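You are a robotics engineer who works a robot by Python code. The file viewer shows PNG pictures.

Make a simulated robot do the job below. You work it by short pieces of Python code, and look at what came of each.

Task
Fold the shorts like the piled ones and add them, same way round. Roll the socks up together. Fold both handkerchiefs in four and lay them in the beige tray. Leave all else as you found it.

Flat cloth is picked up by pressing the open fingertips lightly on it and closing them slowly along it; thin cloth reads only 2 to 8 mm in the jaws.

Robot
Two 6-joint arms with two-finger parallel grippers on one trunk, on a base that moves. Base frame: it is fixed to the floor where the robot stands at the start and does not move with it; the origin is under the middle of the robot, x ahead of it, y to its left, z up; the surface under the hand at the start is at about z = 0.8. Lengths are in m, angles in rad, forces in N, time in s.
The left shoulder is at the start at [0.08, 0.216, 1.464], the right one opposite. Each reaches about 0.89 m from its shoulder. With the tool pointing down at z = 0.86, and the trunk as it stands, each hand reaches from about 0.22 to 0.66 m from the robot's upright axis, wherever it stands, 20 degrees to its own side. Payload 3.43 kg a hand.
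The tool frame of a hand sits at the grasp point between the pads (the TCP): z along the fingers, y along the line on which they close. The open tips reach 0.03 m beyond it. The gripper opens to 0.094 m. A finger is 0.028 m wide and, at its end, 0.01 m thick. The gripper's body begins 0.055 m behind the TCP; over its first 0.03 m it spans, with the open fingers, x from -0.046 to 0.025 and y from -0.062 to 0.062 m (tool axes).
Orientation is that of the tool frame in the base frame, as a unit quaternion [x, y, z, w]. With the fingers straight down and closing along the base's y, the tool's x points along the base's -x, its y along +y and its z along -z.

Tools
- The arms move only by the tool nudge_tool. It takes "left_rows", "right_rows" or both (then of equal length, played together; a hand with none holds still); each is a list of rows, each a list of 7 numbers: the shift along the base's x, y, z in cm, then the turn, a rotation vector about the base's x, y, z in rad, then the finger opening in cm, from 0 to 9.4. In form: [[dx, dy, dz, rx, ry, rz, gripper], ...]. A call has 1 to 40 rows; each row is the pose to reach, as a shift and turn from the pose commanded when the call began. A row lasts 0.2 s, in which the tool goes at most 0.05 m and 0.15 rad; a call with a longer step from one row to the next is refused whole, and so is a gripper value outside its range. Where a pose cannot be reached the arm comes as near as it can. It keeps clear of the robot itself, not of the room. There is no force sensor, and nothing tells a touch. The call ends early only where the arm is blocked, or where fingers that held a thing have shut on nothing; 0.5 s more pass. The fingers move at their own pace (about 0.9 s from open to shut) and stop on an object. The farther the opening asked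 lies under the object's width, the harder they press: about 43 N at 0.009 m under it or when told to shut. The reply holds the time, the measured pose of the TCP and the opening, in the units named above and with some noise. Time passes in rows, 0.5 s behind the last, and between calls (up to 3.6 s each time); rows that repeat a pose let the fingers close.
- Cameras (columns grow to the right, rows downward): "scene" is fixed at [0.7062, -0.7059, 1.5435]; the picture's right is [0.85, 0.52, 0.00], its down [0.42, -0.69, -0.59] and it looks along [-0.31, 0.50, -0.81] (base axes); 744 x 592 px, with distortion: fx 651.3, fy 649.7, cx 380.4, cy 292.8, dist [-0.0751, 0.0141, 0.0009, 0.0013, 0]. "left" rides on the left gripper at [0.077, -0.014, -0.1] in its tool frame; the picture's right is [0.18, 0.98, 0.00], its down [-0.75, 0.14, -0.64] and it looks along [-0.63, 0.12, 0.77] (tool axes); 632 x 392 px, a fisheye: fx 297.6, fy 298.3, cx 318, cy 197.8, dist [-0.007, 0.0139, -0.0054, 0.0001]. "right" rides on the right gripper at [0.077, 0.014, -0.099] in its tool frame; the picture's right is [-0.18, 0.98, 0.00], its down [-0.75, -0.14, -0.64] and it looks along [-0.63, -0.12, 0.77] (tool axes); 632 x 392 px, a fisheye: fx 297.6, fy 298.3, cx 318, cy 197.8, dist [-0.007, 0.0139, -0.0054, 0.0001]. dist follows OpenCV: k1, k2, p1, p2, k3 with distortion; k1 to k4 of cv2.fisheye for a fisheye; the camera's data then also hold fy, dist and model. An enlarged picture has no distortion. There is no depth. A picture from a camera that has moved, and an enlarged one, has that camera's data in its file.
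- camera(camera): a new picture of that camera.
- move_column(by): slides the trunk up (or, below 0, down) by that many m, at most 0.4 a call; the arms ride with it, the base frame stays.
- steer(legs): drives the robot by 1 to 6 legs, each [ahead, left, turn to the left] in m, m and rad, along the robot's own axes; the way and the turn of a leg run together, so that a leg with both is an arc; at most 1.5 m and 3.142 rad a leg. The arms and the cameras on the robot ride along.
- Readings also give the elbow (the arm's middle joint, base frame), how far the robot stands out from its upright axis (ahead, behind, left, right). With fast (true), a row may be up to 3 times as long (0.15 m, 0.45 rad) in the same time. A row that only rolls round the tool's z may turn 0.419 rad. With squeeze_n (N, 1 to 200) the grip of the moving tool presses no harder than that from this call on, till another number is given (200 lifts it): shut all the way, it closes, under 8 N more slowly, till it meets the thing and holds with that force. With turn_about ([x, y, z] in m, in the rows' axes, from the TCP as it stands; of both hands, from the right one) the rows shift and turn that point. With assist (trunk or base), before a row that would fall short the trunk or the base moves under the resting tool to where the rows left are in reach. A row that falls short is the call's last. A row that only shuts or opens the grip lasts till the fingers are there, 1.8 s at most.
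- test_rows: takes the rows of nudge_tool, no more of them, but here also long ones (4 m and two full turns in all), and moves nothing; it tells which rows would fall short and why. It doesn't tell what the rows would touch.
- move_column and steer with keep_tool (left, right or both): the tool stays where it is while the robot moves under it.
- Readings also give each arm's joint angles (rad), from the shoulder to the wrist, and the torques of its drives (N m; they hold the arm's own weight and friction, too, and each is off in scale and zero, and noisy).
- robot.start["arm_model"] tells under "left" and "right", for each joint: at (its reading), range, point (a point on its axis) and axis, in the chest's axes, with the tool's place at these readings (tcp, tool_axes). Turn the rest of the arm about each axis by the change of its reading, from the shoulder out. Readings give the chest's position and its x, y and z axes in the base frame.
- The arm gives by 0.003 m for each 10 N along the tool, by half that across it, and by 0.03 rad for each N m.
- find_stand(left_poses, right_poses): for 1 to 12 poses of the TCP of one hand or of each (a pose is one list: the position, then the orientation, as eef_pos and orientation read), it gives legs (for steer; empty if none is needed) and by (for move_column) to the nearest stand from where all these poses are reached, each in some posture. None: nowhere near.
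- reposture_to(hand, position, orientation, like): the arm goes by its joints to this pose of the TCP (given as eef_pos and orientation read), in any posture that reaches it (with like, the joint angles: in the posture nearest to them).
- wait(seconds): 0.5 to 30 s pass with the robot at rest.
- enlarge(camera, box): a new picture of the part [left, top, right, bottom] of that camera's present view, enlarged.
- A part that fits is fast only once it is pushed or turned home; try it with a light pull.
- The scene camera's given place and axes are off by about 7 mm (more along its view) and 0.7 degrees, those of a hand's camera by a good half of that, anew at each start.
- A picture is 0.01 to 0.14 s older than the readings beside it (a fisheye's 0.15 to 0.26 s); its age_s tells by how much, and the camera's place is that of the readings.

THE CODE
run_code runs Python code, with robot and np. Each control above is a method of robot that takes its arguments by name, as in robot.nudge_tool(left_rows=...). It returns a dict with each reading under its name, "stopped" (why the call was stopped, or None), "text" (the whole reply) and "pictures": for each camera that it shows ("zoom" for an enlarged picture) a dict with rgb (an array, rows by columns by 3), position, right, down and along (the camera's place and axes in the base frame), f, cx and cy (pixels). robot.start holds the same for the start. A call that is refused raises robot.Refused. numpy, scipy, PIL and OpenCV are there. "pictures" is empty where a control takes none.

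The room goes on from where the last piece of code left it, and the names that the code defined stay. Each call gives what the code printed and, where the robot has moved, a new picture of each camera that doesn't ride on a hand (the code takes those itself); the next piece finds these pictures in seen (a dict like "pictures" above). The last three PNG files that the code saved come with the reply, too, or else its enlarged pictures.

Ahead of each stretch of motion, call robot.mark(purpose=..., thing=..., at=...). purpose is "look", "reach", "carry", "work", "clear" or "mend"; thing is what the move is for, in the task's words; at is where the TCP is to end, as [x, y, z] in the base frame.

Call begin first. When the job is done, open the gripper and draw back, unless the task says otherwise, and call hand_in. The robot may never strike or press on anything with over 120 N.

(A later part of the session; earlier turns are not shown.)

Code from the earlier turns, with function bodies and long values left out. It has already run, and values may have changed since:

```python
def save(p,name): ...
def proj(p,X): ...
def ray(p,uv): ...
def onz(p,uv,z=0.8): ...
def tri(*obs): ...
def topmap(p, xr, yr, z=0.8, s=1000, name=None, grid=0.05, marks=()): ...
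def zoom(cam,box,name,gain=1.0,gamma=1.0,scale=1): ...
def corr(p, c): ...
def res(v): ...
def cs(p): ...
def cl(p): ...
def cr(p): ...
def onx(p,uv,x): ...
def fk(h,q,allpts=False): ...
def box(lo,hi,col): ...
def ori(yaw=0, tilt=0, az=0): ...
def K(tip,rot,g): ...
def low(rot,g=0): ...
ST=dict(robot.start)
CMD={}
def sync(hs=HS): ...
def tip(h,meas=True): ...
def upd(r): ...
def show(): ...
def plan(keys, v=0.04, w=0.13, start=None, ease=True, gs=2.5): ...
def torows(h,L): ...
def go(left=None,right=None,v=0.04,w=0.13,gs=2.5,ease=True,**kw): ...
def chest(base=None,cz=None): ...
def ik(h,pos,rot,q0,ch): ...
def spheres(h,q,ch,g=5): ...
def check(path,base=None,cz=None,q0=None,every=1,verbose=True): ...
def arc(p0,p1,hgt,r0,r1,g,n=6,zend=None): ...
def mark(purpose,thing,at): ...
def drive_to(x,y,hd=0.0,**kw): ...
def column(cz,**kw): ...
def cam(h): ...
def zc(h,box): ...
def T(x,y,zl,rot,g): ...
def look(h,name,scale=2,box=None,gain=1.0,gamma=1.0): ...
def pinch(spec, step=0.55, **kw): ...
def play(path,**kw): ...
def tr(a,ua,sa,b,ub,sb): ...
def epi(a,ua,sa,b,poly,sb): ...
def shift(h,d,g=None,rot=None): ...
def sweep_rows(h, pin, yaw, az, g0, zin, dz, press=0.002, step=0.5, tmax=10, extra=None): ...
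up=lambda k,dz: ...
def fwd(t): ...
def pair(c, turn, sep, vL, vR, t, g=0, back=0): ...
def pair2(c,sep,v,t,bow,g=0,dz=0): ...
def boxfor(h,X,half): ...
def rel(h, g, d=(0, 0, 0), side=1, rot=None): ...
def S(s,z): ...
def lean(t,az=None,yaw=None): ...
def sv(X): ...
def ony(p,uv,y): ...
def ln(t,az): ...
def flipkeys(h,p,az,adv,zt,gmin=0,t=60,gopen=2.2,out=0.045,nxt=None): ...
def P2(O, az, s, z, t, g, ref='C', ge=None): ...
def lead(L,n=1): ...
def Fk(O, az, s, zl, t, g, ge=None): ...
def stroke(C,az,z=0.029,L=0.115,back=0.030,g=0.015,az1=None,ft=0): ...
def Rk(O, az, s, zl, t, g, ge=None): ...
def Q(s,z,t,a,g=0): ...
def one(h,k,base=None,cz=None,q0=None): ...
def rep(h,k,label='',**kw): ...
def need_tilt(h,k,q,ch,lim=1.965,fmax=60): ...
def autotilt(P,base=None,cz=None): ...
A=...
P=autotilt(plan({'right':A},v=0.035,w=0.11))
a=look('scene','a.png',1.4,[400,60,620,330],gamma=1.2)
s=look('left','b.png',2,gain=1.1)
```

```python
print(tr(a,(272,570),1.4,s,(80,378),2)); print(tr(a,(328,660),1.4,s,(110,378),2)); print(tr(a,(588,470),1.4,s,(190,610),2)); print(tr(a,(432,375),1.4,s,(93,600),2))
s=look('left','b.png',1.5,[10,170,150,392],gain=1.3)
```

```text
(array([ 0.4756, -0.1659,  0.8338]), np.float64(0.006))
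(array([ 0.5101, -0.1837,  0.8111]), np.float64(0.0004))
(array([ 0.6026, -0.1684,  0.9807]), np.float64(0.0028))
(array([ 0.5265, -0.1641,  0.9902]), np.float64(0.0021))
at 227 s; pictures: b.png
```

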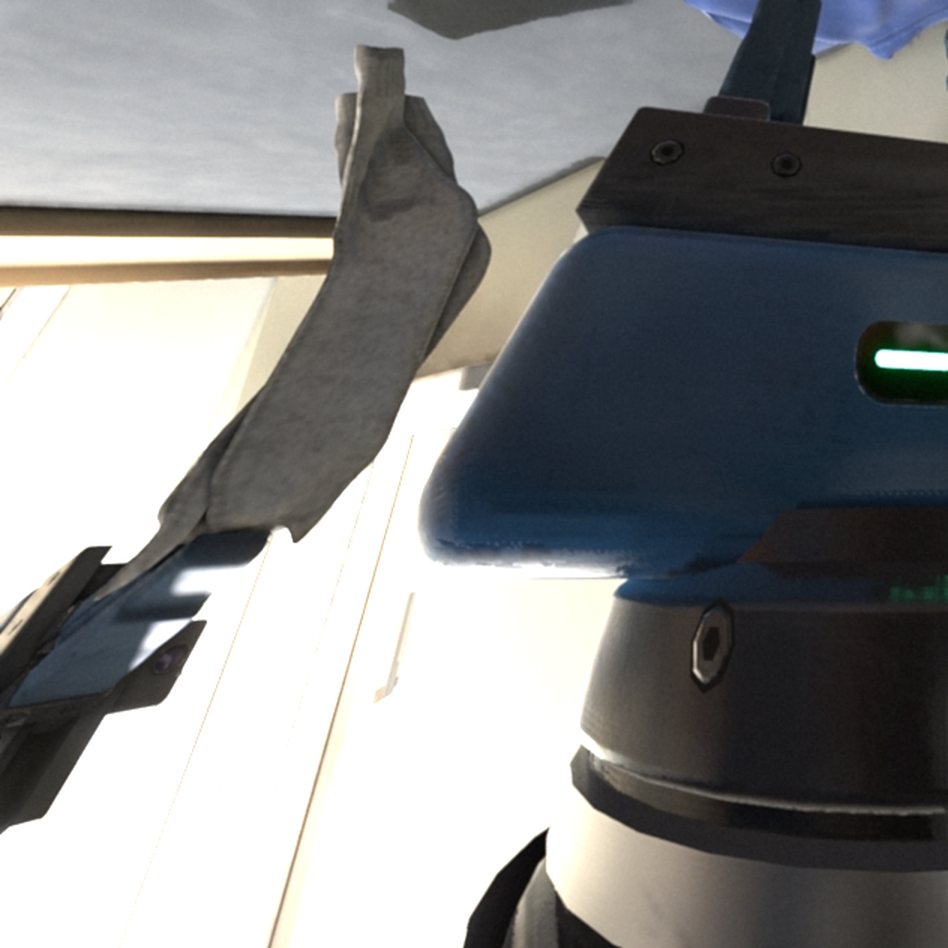

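```python
s=look('left','a.png',1.5,[25,180,100,290],gain=1.6); c=look('right','b.png',2,gain=1.2); a=look('scene','c.png',1.2,[430,170,560,290],gamma=1.2)
```

```text
at 228 s; pictures: a.png, b.png, c.png
```

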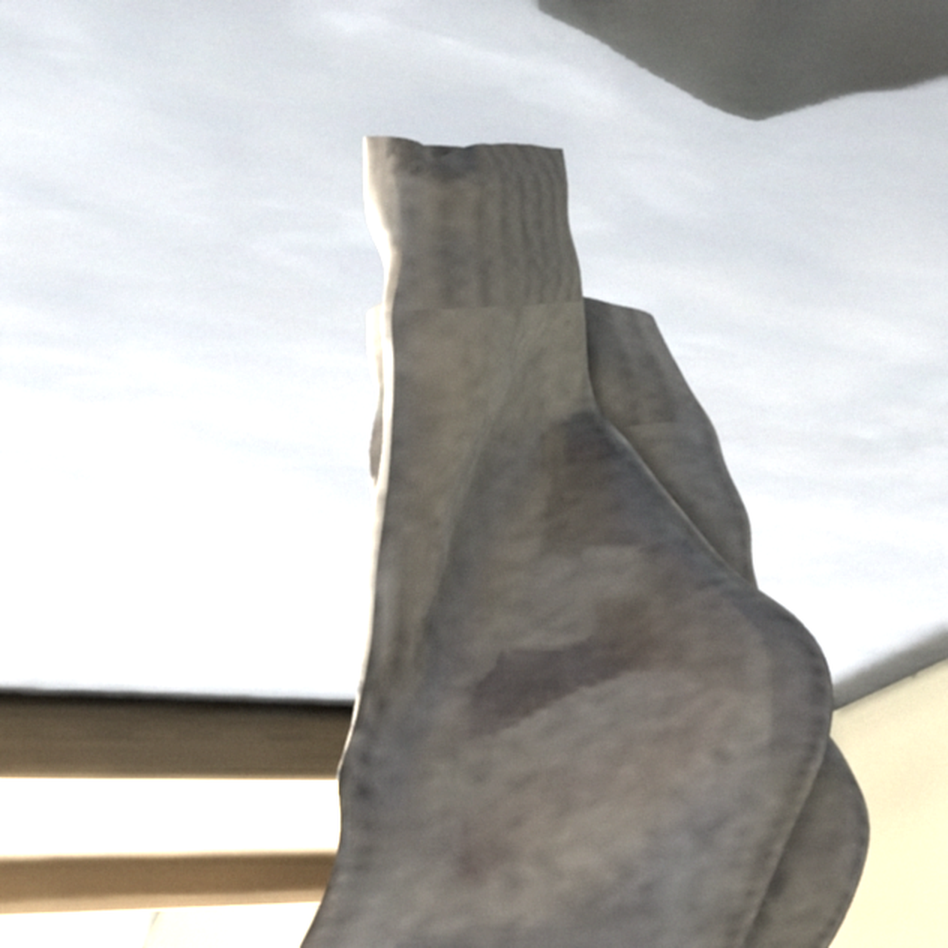

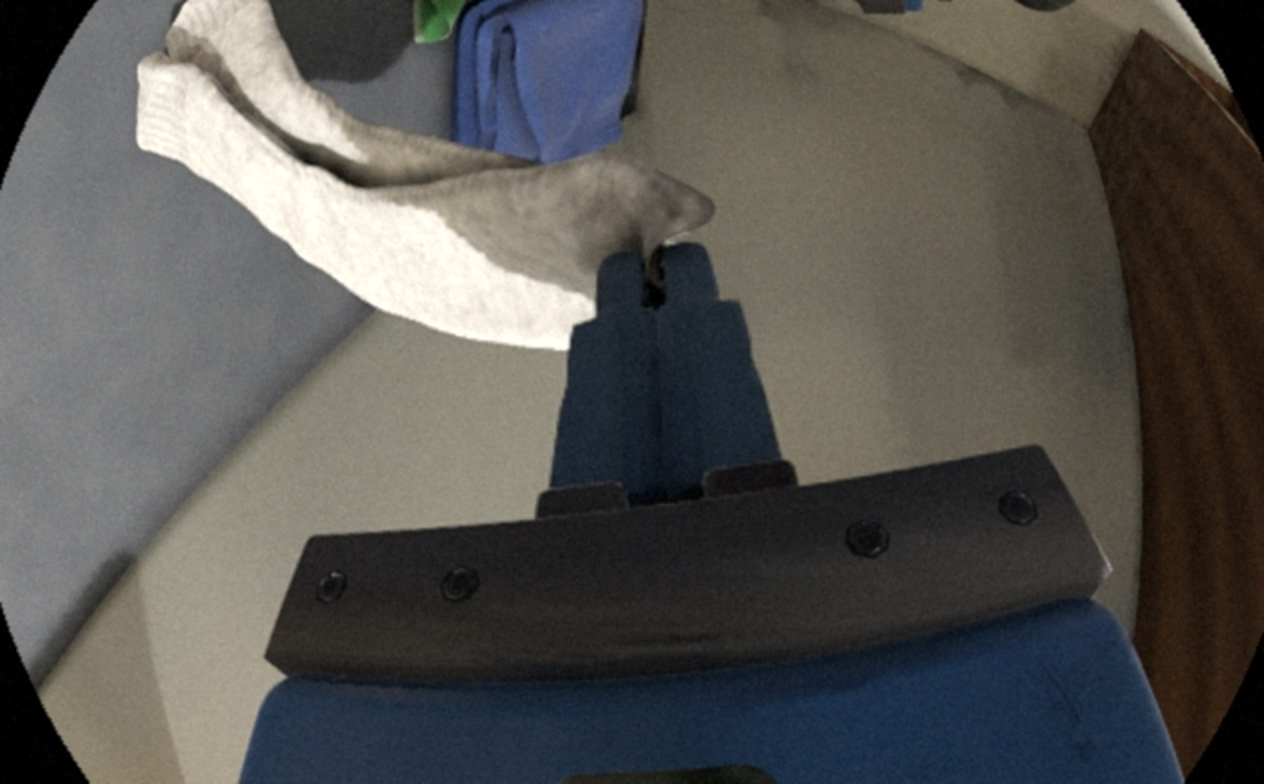

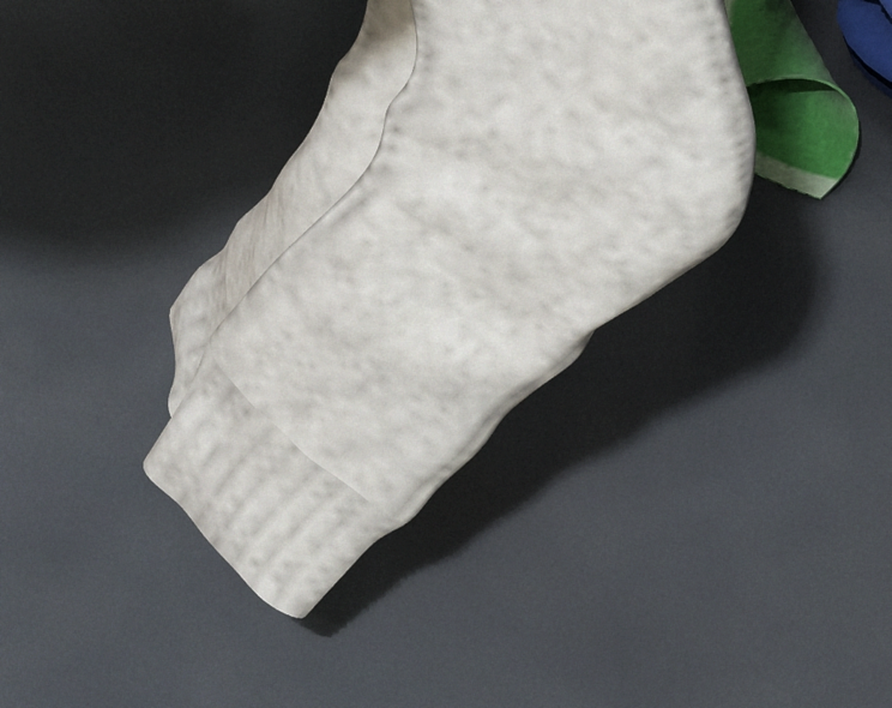

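```python
print('far sock c1',tr(a,(147,465),1.2,c,(140,62),2), 'c2',tr(a,(300,617),1.2,c,(140,150),2))
print('far sock c2 L',tr(a,(300,617),1.2,s,(655,318),1.5),'c1 L',tr(a,(147,465),1.2,s,(370,310),1.5))
print('near sock',tr(c,(168,45),2,s,(565,150),1.5),tr(c,(168,45),2,s,(365,138),1.5),tr(a,(170,410),1.2,s,(365,138),1.5),tr(a,(170,410),1.2,c,(168,45),2))
print('heel',tr(a,(750,190),1.2,s,(868,830),1.5))
```

```text
far sock c1 (array([ 0.4994, -0.1867,  0.8654]), np.float64(0.0017)) c2 (array([ 0.5453, -0.1981,  0.8509]), np.float64(0.0026))
far sock c2 L (array([ 0.547 , -0.192 ,  0.8466]), np.float64(0.0014)) c1 L (array([ 0.5006, -0.1831,  0.863 ]), np.float64(0.0011))
near sock (array([ 0.5111, -0.1586,  0.824 ]), np.float64(0.0033)) (array([ 0.4954, -0.1632,  0.8346]), np.float64(0.0095)) (array([ 0.4867, -0.1477,  0.8399]), np.float64(0.0026)) (array([ 0.4977, -0.1724,  0.8694]), np.float64(0.0016))
heel (array([ 0.6057, -0.1481,  0.9816]), np.float64(0.0014))
at 228 s; pictures: none, as the robot has not moved
```

```python
A=[K((0.533,-0.130,1.10),fwd(19)*ln(-57,85),0),K((0.532,-0.19,1.03),fwd(16)*ln(-46,83),0),K((0.532,-0.295,0.925),fwd(7)*ln(-24,80),0),K((0.532,-0.372,0.848),ln(-7,77),0),K((0.529,-0.408,0.816),ln(0,76),0)]
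P=autotilt(plan({'right':A},v=0.028,w=0.11)); check(P,every=3)
mark('mend','socks',A[-1][0])
print(play(P)); show()
a=look('scene','a.png',1.2,[350,220,560,440],gamma=1.2); c=look('right','b.png',2)
topmap(zc('scene',[350,220,560,440]),(0.42,0.66),(-0.46,-0.08),0.805,2800,'c.png',0.02);
```

```text
right tilt [0. 0. 0. 0. 1. 2. 4. 4. 4. 4. 2. 1. 0. 0. 0. 0.]
 0 | r [ 0.30  0.30  2.06  1.22 -1.93  0.31] e0.000 wall0.259 sill0.31 tab0.214 | gap 0.344
 3 | r [ 0.29  0.23  2.05  1.05 -1.94  0.26] e0.000 wall0.263 sill0.31 tab0.223 | gap 0.352
 6 | r [ 0.37  0.19  2.00  0.82 -1.95  0.07] e0.000 wall0.267 sill0.30 tab0.209 | gap 0.366
 9 | r [ 0.40  0.20  1.88  0.54 -1.95 -0.04] e0.000 wall0.260 sill0.27 tab0.178 | gap 0.371
12 | r [ 0.38  0.27  1.65  0.22 -1.92 -0.11] e0.000 wall0.240 sill0.23 tab0.135 | gap 0.380
15 | r [ 0.39  0.30  1.46 -0.00 -1.77 -0.16] e0.000 wall0.235 sill0.22 tab0.094 | gap 0.386
True
left tip [0.5403 0.2496 0.9801] err mm [-0.3  0.2  0.4] rot 0.002 open 0.0493 q [0.154, 0.14, 0.0, 2.185, 0.066, -1.925, -0.813] tau [-1.06, 10.58, 1.14, 7.59, 0.05, 0.54, 0.11]
right tip [ 0.5282 -0.4084  0.8163] err mm [-0.8 -0.4  0.3] rot 0.008 open 0.0036 q [0.389, 0.298, 0.0, 1.473, -0.002, -1.773, -0.159] tau [0.03, 11.45, -0.33, 4.99, -0.14, 0.13, -0.13]
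t 231.2 base [0.0251, -0.0117, -0.008] chest [0.0261, -0.014, 1.3601]
at 231 s; pictures: scene, a.png, b.png, c.png
```

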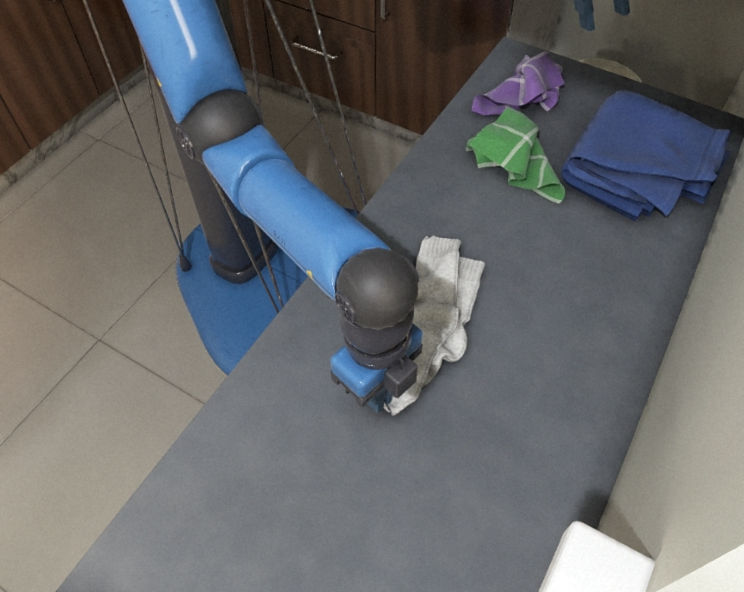

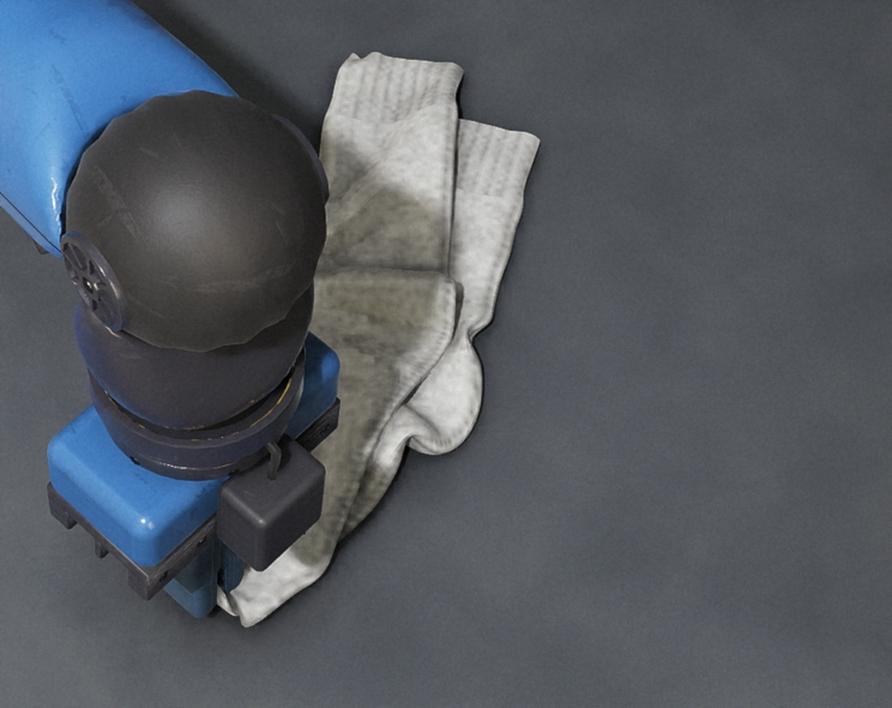

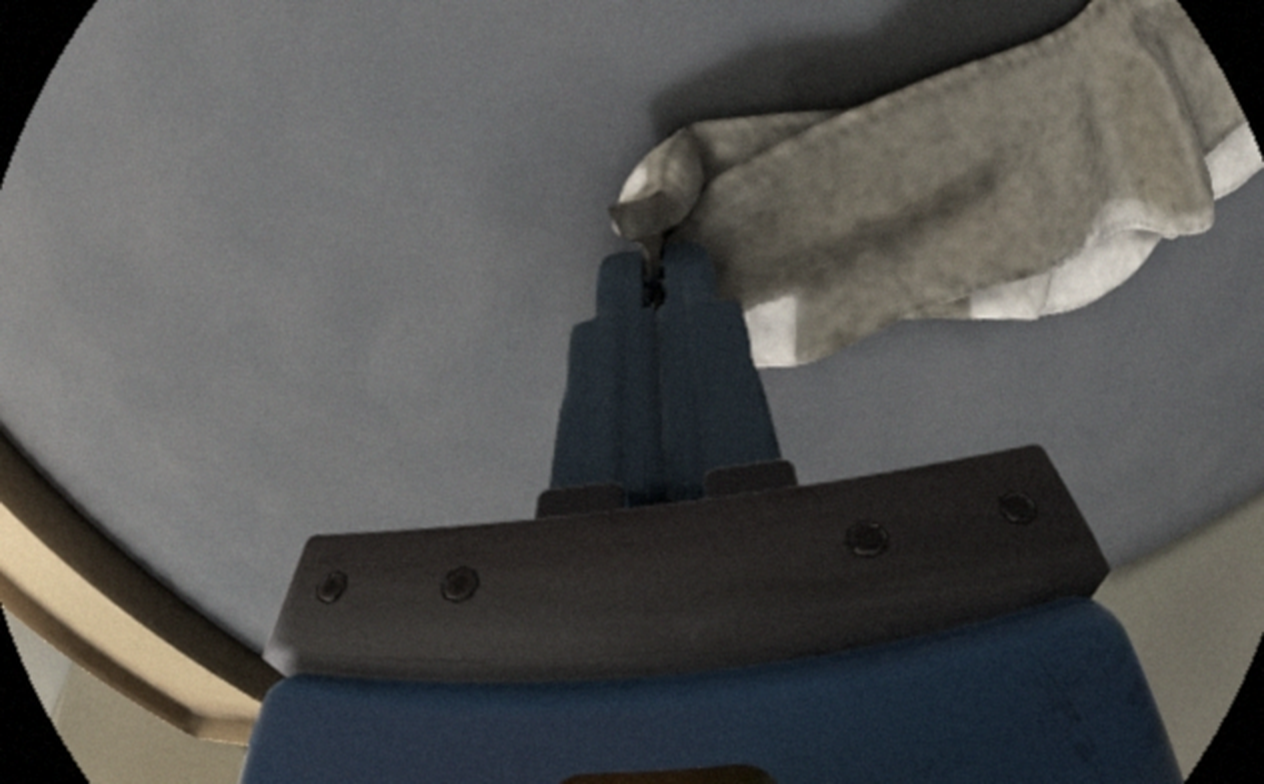

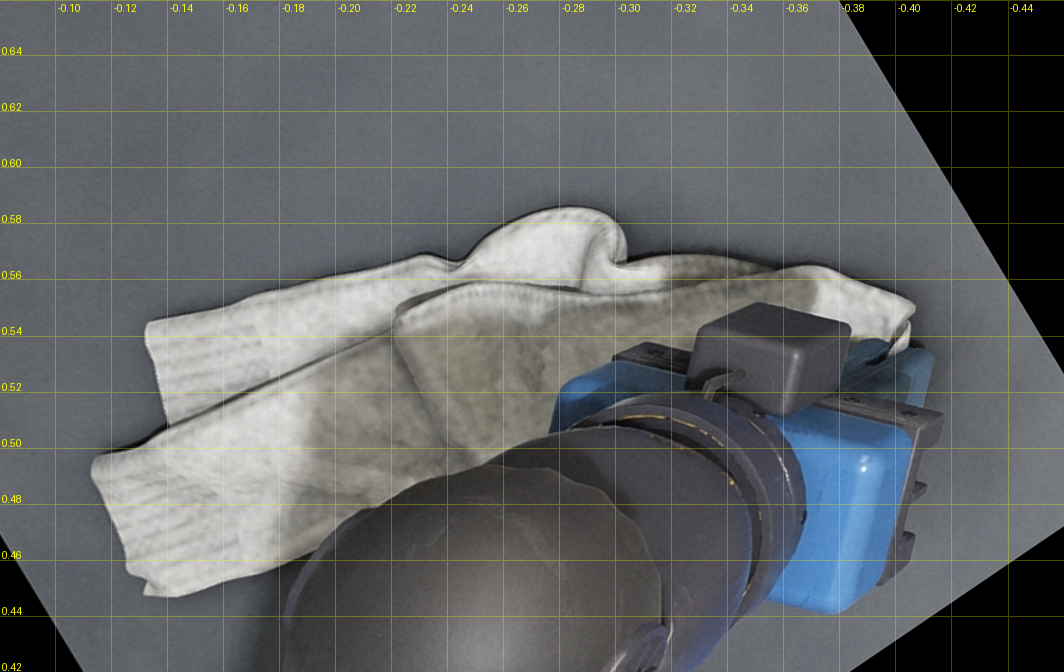

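```python
topmap(cam('right'),(0.44,0.62),(-0.44,-0.18),0.806,4000,'a.png',0.01); c=look('right','b.png',1.4,[270,40,420,180],gain=1.3); a=look('scene','c.png',1.2,[360,370,440,435],gamma=1.1)
```

```text
at 231 s; pictures: a.png, b.png, c.png
```

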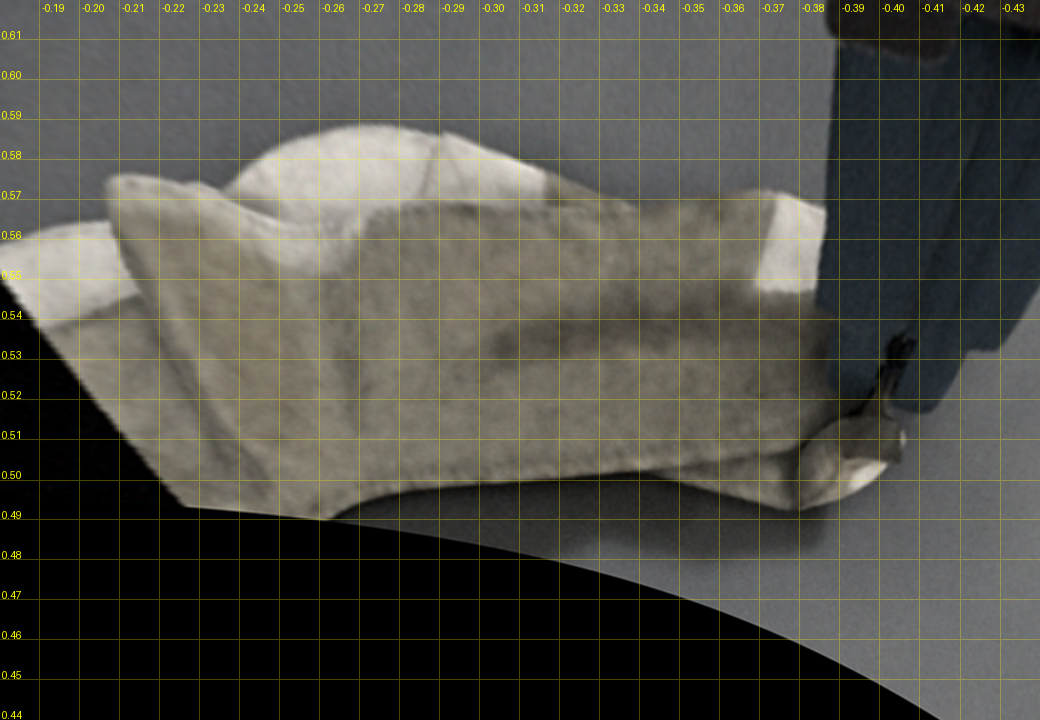

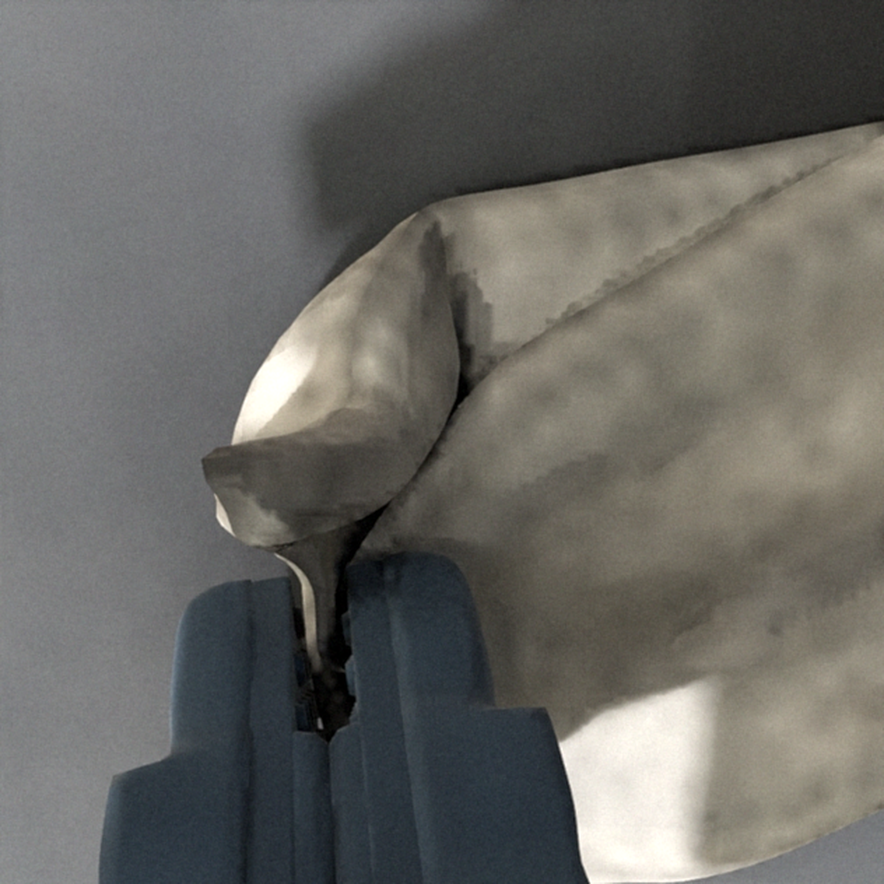

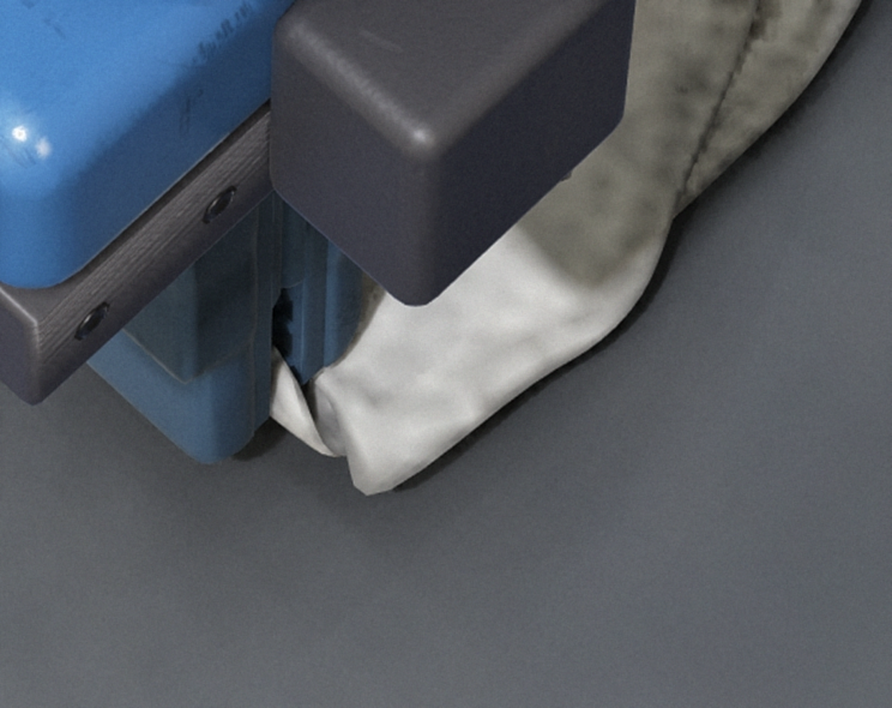

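```python
O=(0.529,-0.408); az=87
A=[P2(O,81,0.010,0.024,18,0),P2(O,az,0.038,0.019,38,0),P2(O,az,0.039,0.0115,18,0),P2(O,az,0.036,0.0108,2,0,'R',0.004)]
P=plan({'right':A},v=0.02)['right']
B=[Rk(O,az,0.036,zl,t,g) for t,g,zl in [(-5,0.010,0.011),(-12,0.016,0.012),(-19,0.022,0.013),(-26,0.026,0.0135)]]
P=lead(P+B)
check({'right':P},every=4)
mark('work','socks',P[-1][0])
print(play({'right':P})); show()
c=look('right','a.png',1.4,[250,40,440,200],gain=1.2); a=look('scene','b.png',1.2,[360,340,460,430]); topmap(cam('right'),(0.46,0.60),(-0.43,-0.27),0.811,6000,'c.png',0.01);
```

```text
0 | r [ 0.35  0.30  1.48 -0.07 -1.77 -0.15] e0.000 wall0.233 sill0.22 tab0.094 | gap 0.380
 4 | r [ 0.04  0.23  1.47 -0.58 -1.69 -0.04] e0.000 wall0.228 sill0.28 tab0.062 | gap 0.334
 8 | r [ 0.19  0.24  1.52 -0.24 -1.72 -0.18] e0.000 wall0.231 sill0.26 tab0.078 | gap 0.353
12 | r [ 0.40  0.31  1.44  0.20 -1.82 -0.32] e0.000 wall0.233 sill0.21 tab0.084 | gap 0.388
14 | r [ 0.50  0.37  1.32  0.42 -1.87 -0.37] e0.000 wall0.234 sill0.20 tab0.075 | gap 0.411
True
left tip [0.5404 0.2492 0.9801] err mm [-0.2 -0.2  0.4] rot 0.002 open 0.0493 q [0.154, 0.14, 0.0, 2.185, 0.066, -1.925, -0.813] tau [-1.0, 10.67, 0.97, 7.45, 0.04, 0.46, 0.13]
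right tip [ 0.5307 -0.3614  0.8244] err mm [-0.8 -1.   0.8] rot 0.007 open 0.0262 q [0.496, 0.356, 0.0, 1.34, 0.422, -1.874, -0.363] tau [-0.07, 12.39, -0.19, 4.67, 0.41, -0.16, -0.13]
t 234.8 base [0.0251, -0.0117, -0.008] chest [0.0263, -0.0145, 1.3601]
at 235 s; pictures: scene, a.png, b.png, c.png
```

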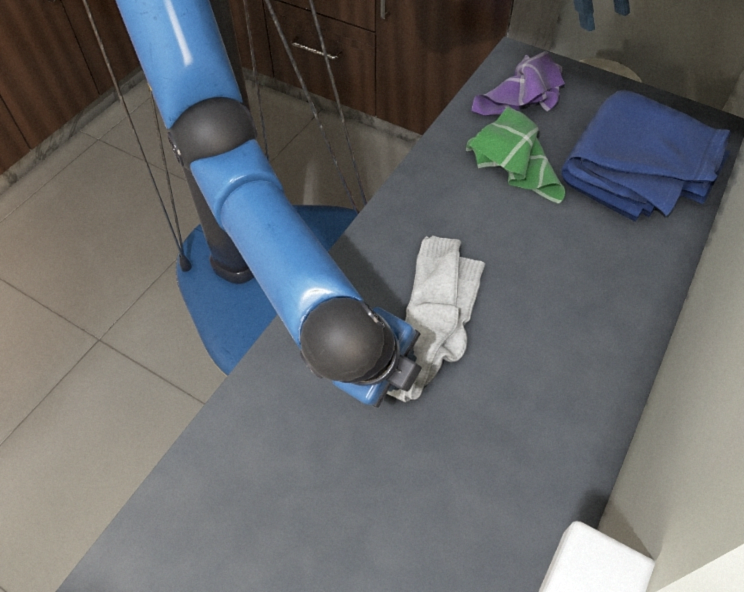

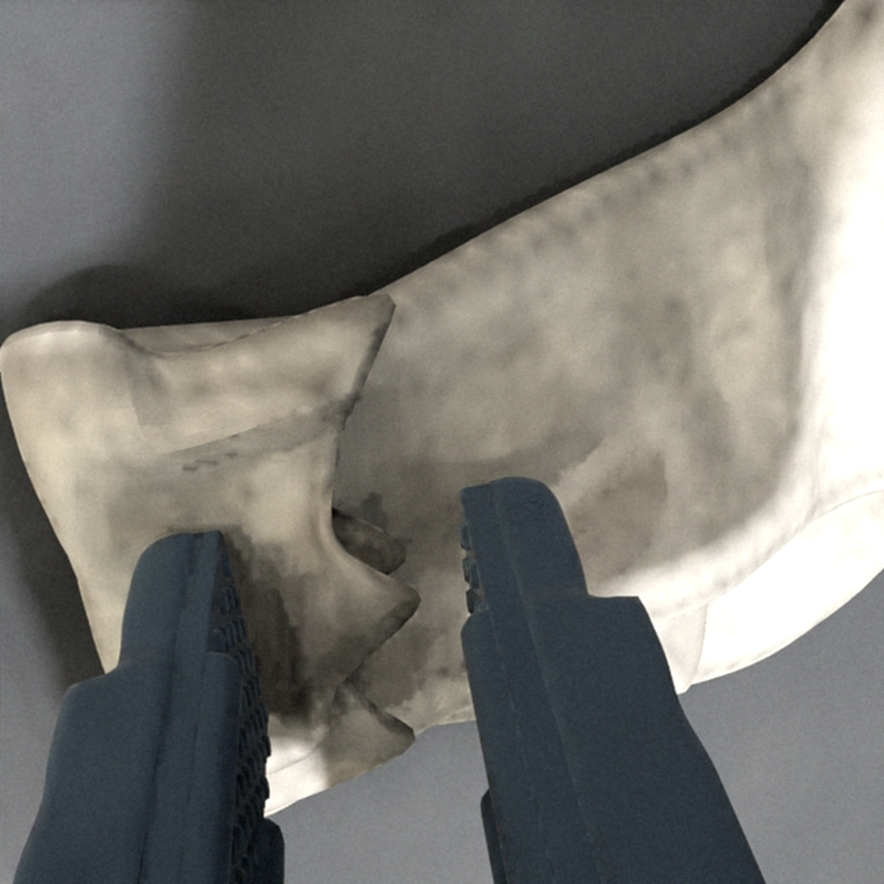

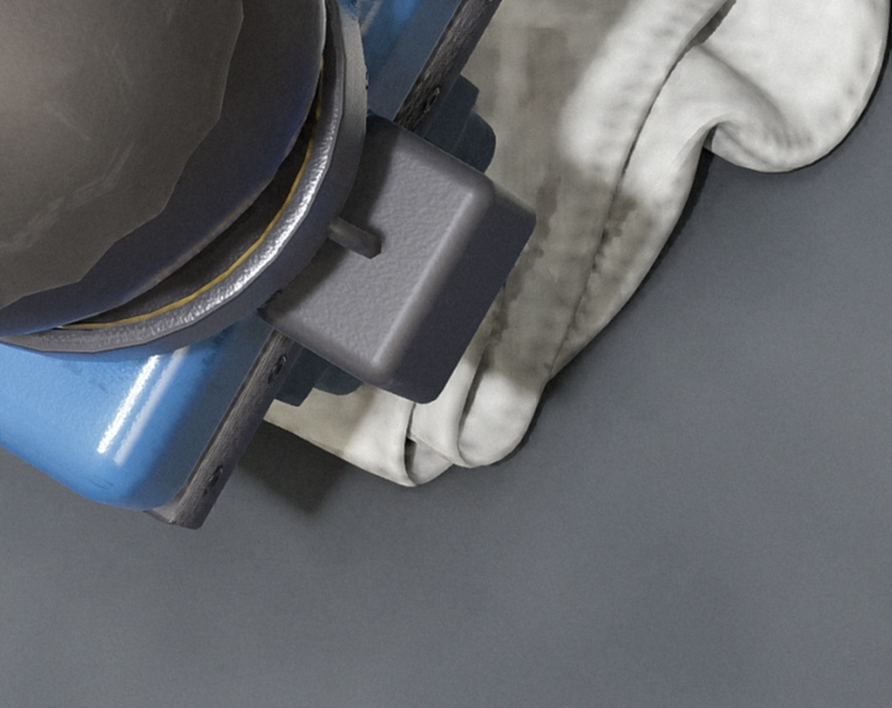

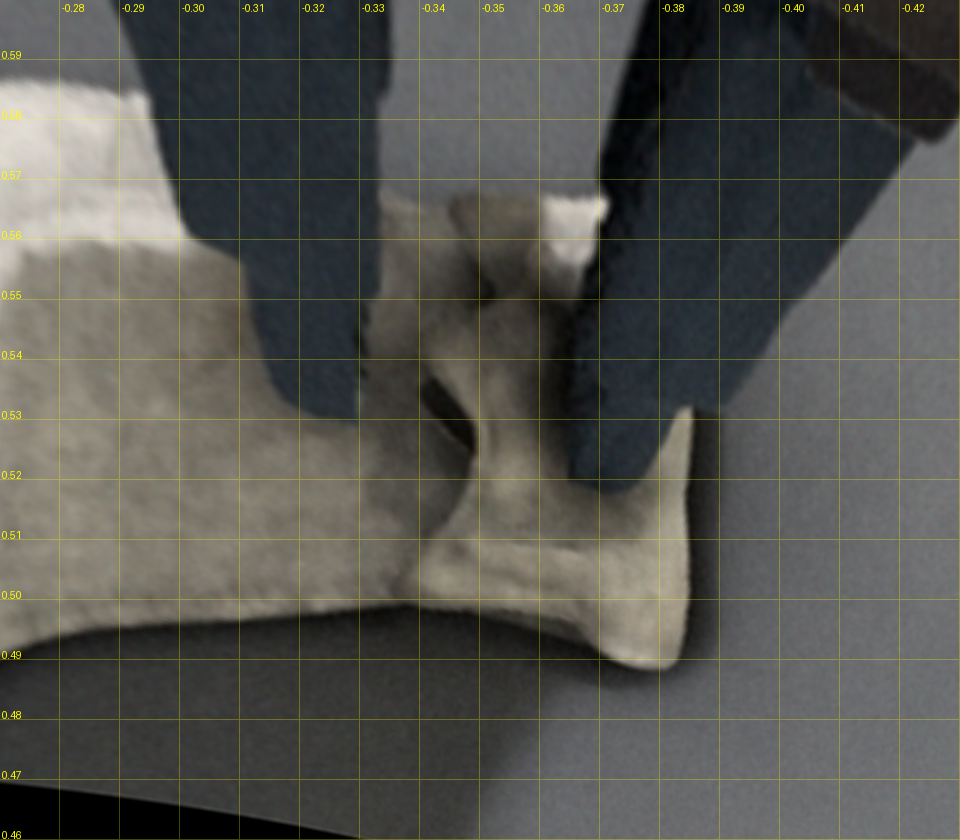

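```python
A=[Rk(O,az,0.036,0.0135,-28,0.011),P2(O,az,0.045,0.0185,-13,0.009,'F'),Fk(O,az,0.045,0.0108,8,0.009)]
P=plan({'right':A},v=0.008,w=0.12,gs=0.6)['right']
mark('work','socks',A[-1][0])
print(play({'right':P})); show()
c=look('right','a.png',1.4,[250,40,440,200],gain=1.2); a=look('scene','b.png',1.2,[360,340,460,430]);
```

```text
True
left tip [0.5404 0.2495 0.9801] err mm [-0.2  0.1  0.4] rot 0.002 open 0.0493 q [0.154, 0.14, 0.0, 2.185, 0.066, -1.925, -0.813] tau [-1.04, 10.54, 1.23, 7.56, 0.14, 0.52, 0.1]
right tip [ 0.5304 -0.3677  0.8133] err mm [-0.7 -0.2  0.5] rot 0.006 open 0.0096 q [0.229, 0.239, 0.0, 1.539, -0.145, -1.749, -0.215] tau [0.42, 11.09, -0.12, 4.68, -0.12, 0.02, -0.19]
t 237.1 base [0.0251, -0.0117, -0.008] chest [0.0262, -0.0141, 1.3601]
at 237 s; pictures: scene, a.png, b.png
```

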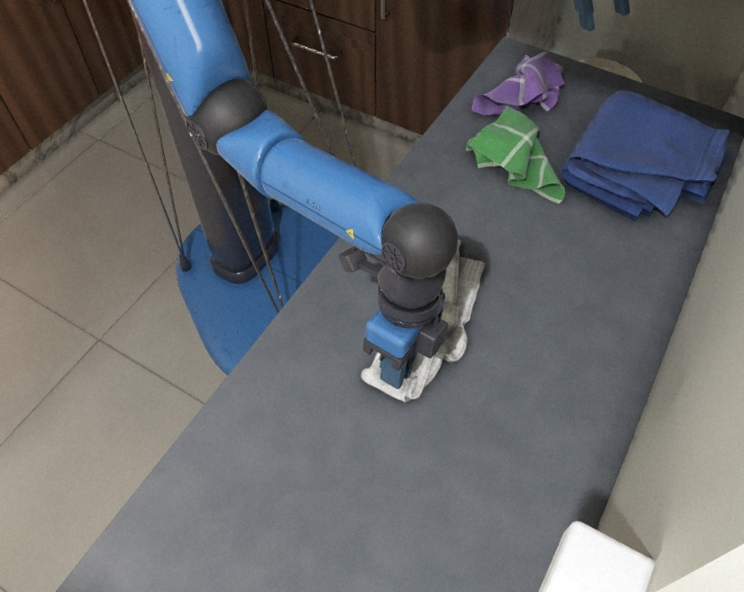

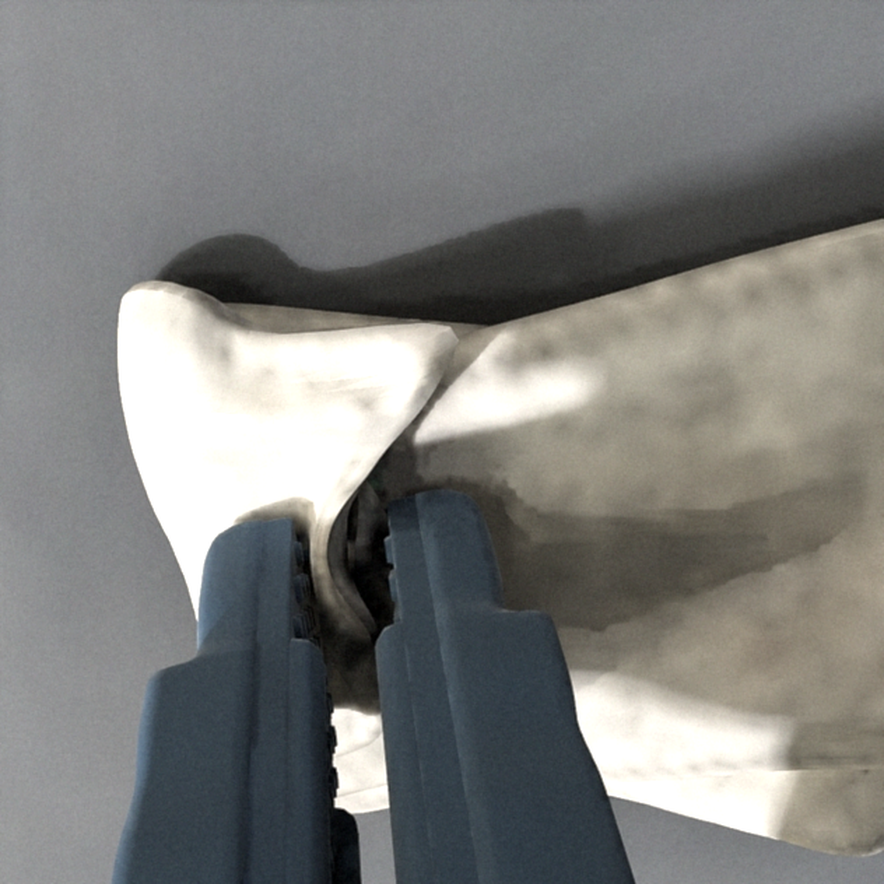

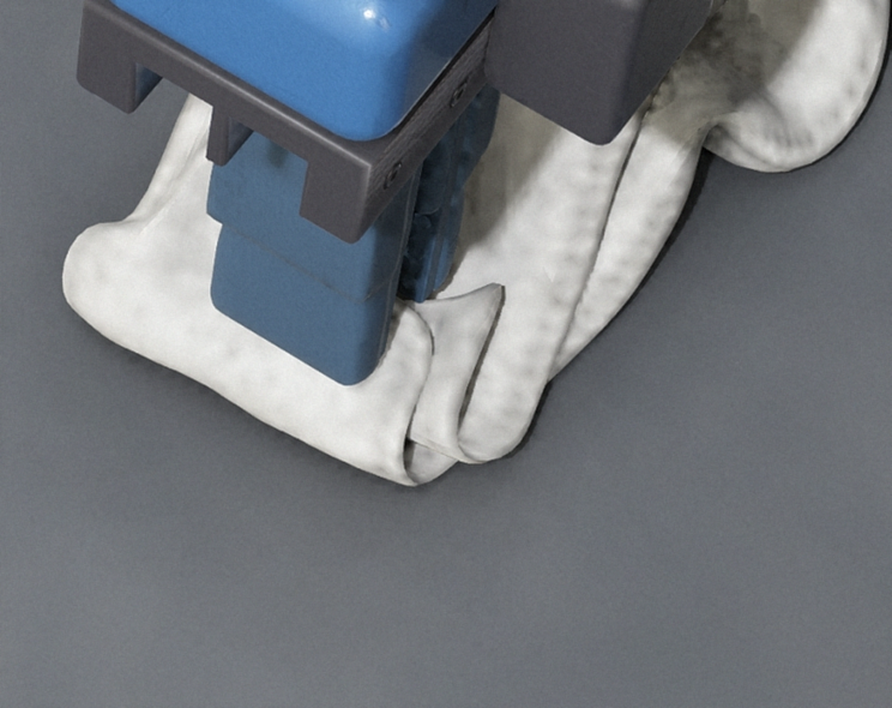

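```python
B=[Rk(O,az,s_,zl,t,g) for s_,t,g,zl in [(0.036,1,0.014,0.0108),(0.038,-6,0.020,0.0105),(0.042,-13,0.025,0.0105),(0.046,-19,0.028,0.0105),(0.049,-25,0.028,0.0115),(0.050,-31,0.028,0.013)]]
check({'right':B},every=5)
mark('mend','socks',B[-1][0])
print(play({'right':lead(B)})); show()
c=look('right','a.png',1.4,[250,40,440,200],gain=1.2); a=look('scene','b.png',1.2,[360,340,460,430]); s=look('left','c.png',1.5,[55,200,135,280],gain=1.2)
```

```text
0 | r [ 0.29  0.26  1.50 -0.02 -1.76 -0.25] e0.000 wall0.232 sill0.24 tab0.088 | gap 0.368
 5 | r [ 0.51  0.37  1.29  0.50 -1.88 -0.36] e0.000 wall0.234 sill0.20 tab0.070 | gap 0.413
True
left tip [0.5405 0.2492 0.9801] err mm [-0.1 -0.2  0.4] rot 0.002 open 0.0493 q [0.154, 0.14, 0.0, 2.185, 0.066, -1.925, -0.813] tau [-1.06, 10.51, 0.92, 7.48, 0.0, 0.48, 0.11]
right tip [ 0.5314 -0.3465  0.826 ] err mm [-0.8 -0.4  0.6] rot 0.003 open 0.0276 q [0.504, 0.365, 0.0, 1.3, 0.506, -1.887, -0.356] tau [-0.07, 12.56, 0.04, 4.45, 0.59, -0.29, -0.11]
t 238.7 base [0.0251, -0.0117, -0.008] chest [0.0263, -0.0145, 1.3601]
at 239 s; pictures: scene, a.png, b.png, c.png
```

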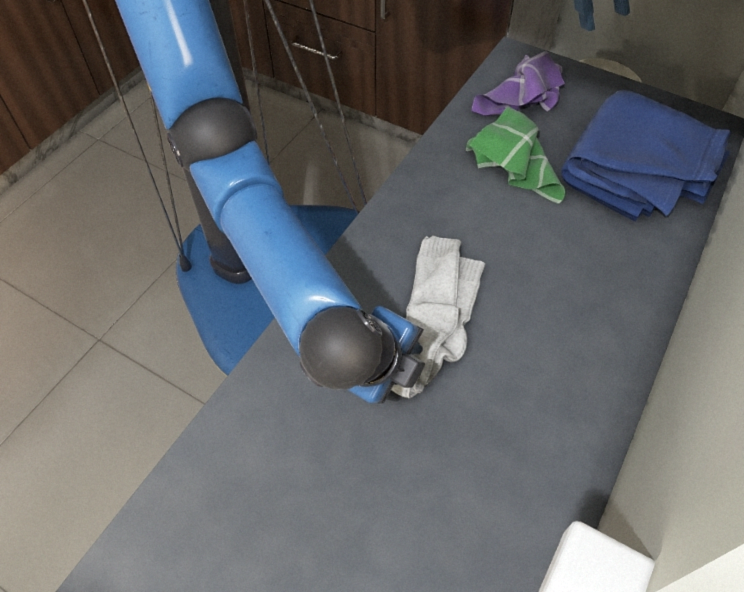

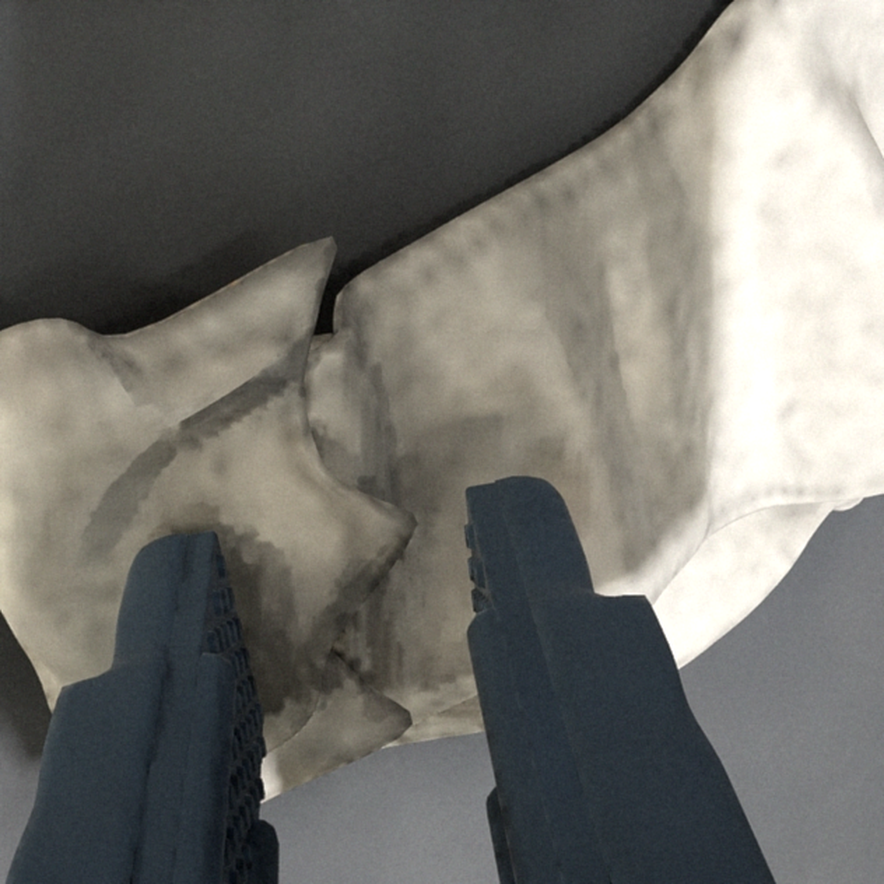

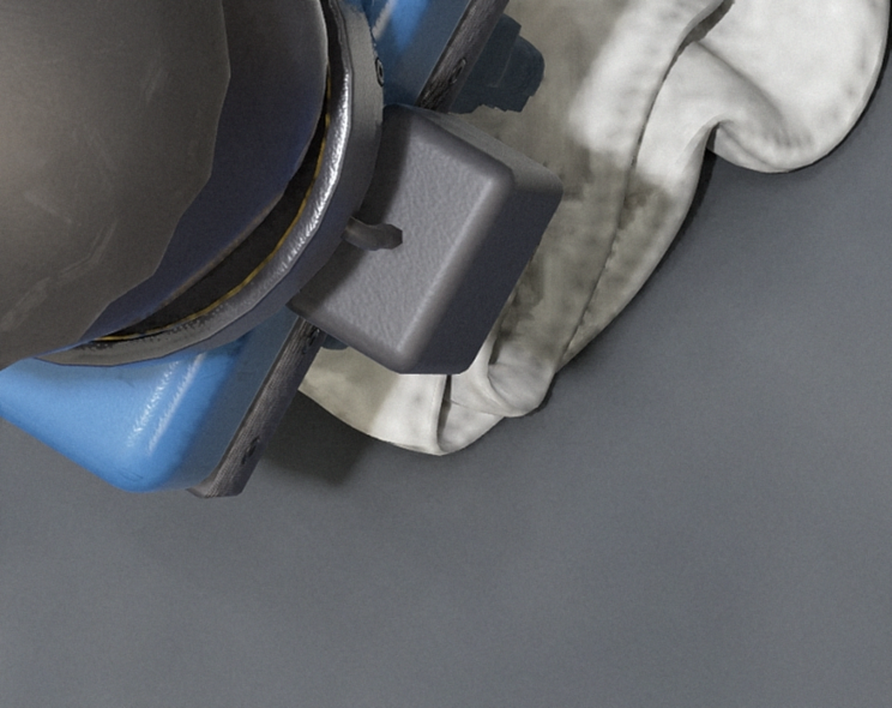

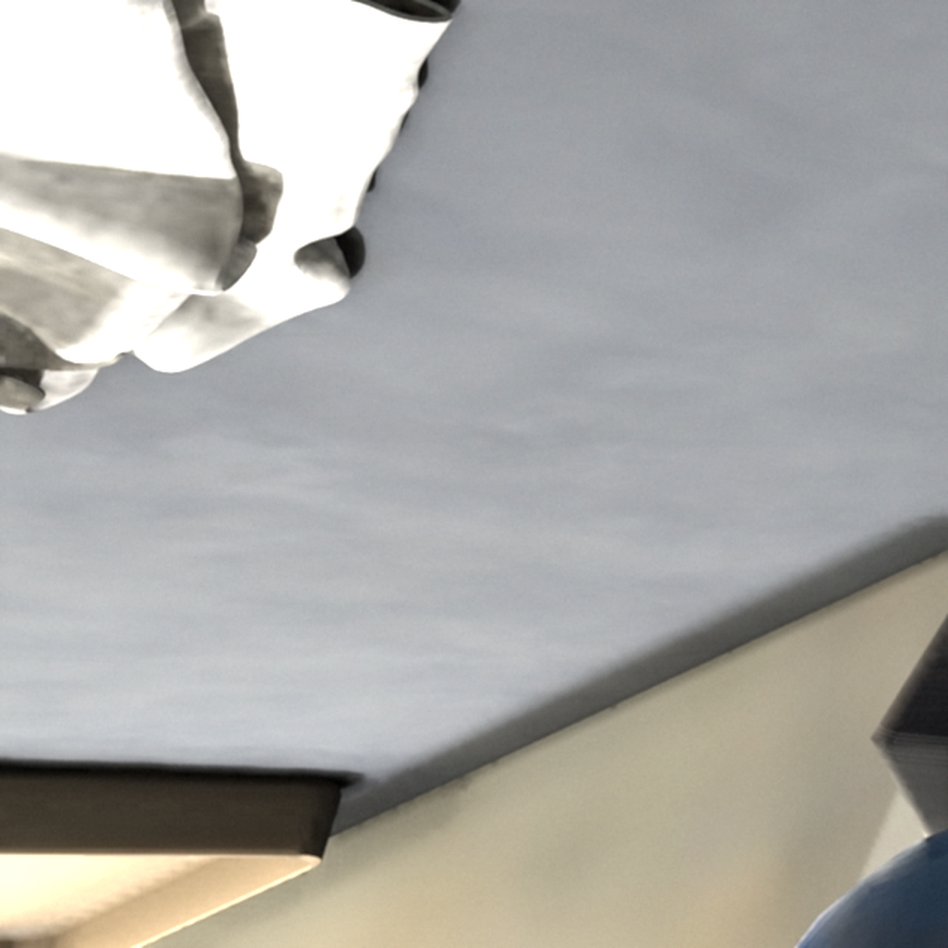

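```python
s=look('left','c.png',1.5,boxfor('left',(0.525,-0.34,0.825),22),gain=1.0)
for n,uv in [('tip',(415,525)),('near tip',(332,240)),('notch',(310,450)),('far tip',(410,718))]:
    print(n,[onz(c,np.array(uv)/1.4,z).round(3) for z in(0.812,0.822,0.832)],[ (proj(s,onz(c,np.array(uv)/1.4,z))*1.5).round(0) for z in(0.812,0.822,0.832)])
k=CMD['right']
for sg in(1,-1):
    for dx in(-0.014,0.014):
        X=k[0]+k[1].apply([dx,sg*0.0138,0.03]); print(sg,dx,X.round(3),(proj(s,X)*1.5).round(0),(proj(c,X)*1.4).round(0))
```

```text
tip [array([ 0.534, -0.319,  0.812]), array([ 0.528, -0.325,  0.822]), array([ 0.522, -0.331,  0.832])] [array([696., 368.]), array([610., 417.]), array([520., 468.])]
near tip [array([ 0.494, -0.323,  0.812]), array([ 0.491, -0.329,  0.822]), array([ 0.487, -0.335,  0.832])] [array([347., 315.]), array([275., 371.]), array([201., 429.])]
notch [array([ 0.517, -0.333,  0.812]), array([ 0.512, -0.338,  0.822]), array([ 0.507, -0.342,  0.832])] [array([526., 367.]), array([447., 417.]), array([366., 469.])]
far tip [array([ 0.565, -0.327,  0.812]), array([ 0.557, -0.332,  0.822]), array([ 0.548, -0.337,  0.832])] [array([904., 420.]), array([812., 463.]), array([715., 508.])]
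1 -0.014 [ 0.547 -0.335  0.832] [710. 506.] [424. 705.]
1 0.014 [ 0.519 -0.334  0.832] [489. 471.] [396. 514.]
-1 -0.014 [ 0.546 -0.359  0.818] [678. 476.] [223. 735.]
-1 0.014 [ 0.518 -0.357  0.818] [463. 440.] [171. 552.]
at 239 s; pictures: c.png
```

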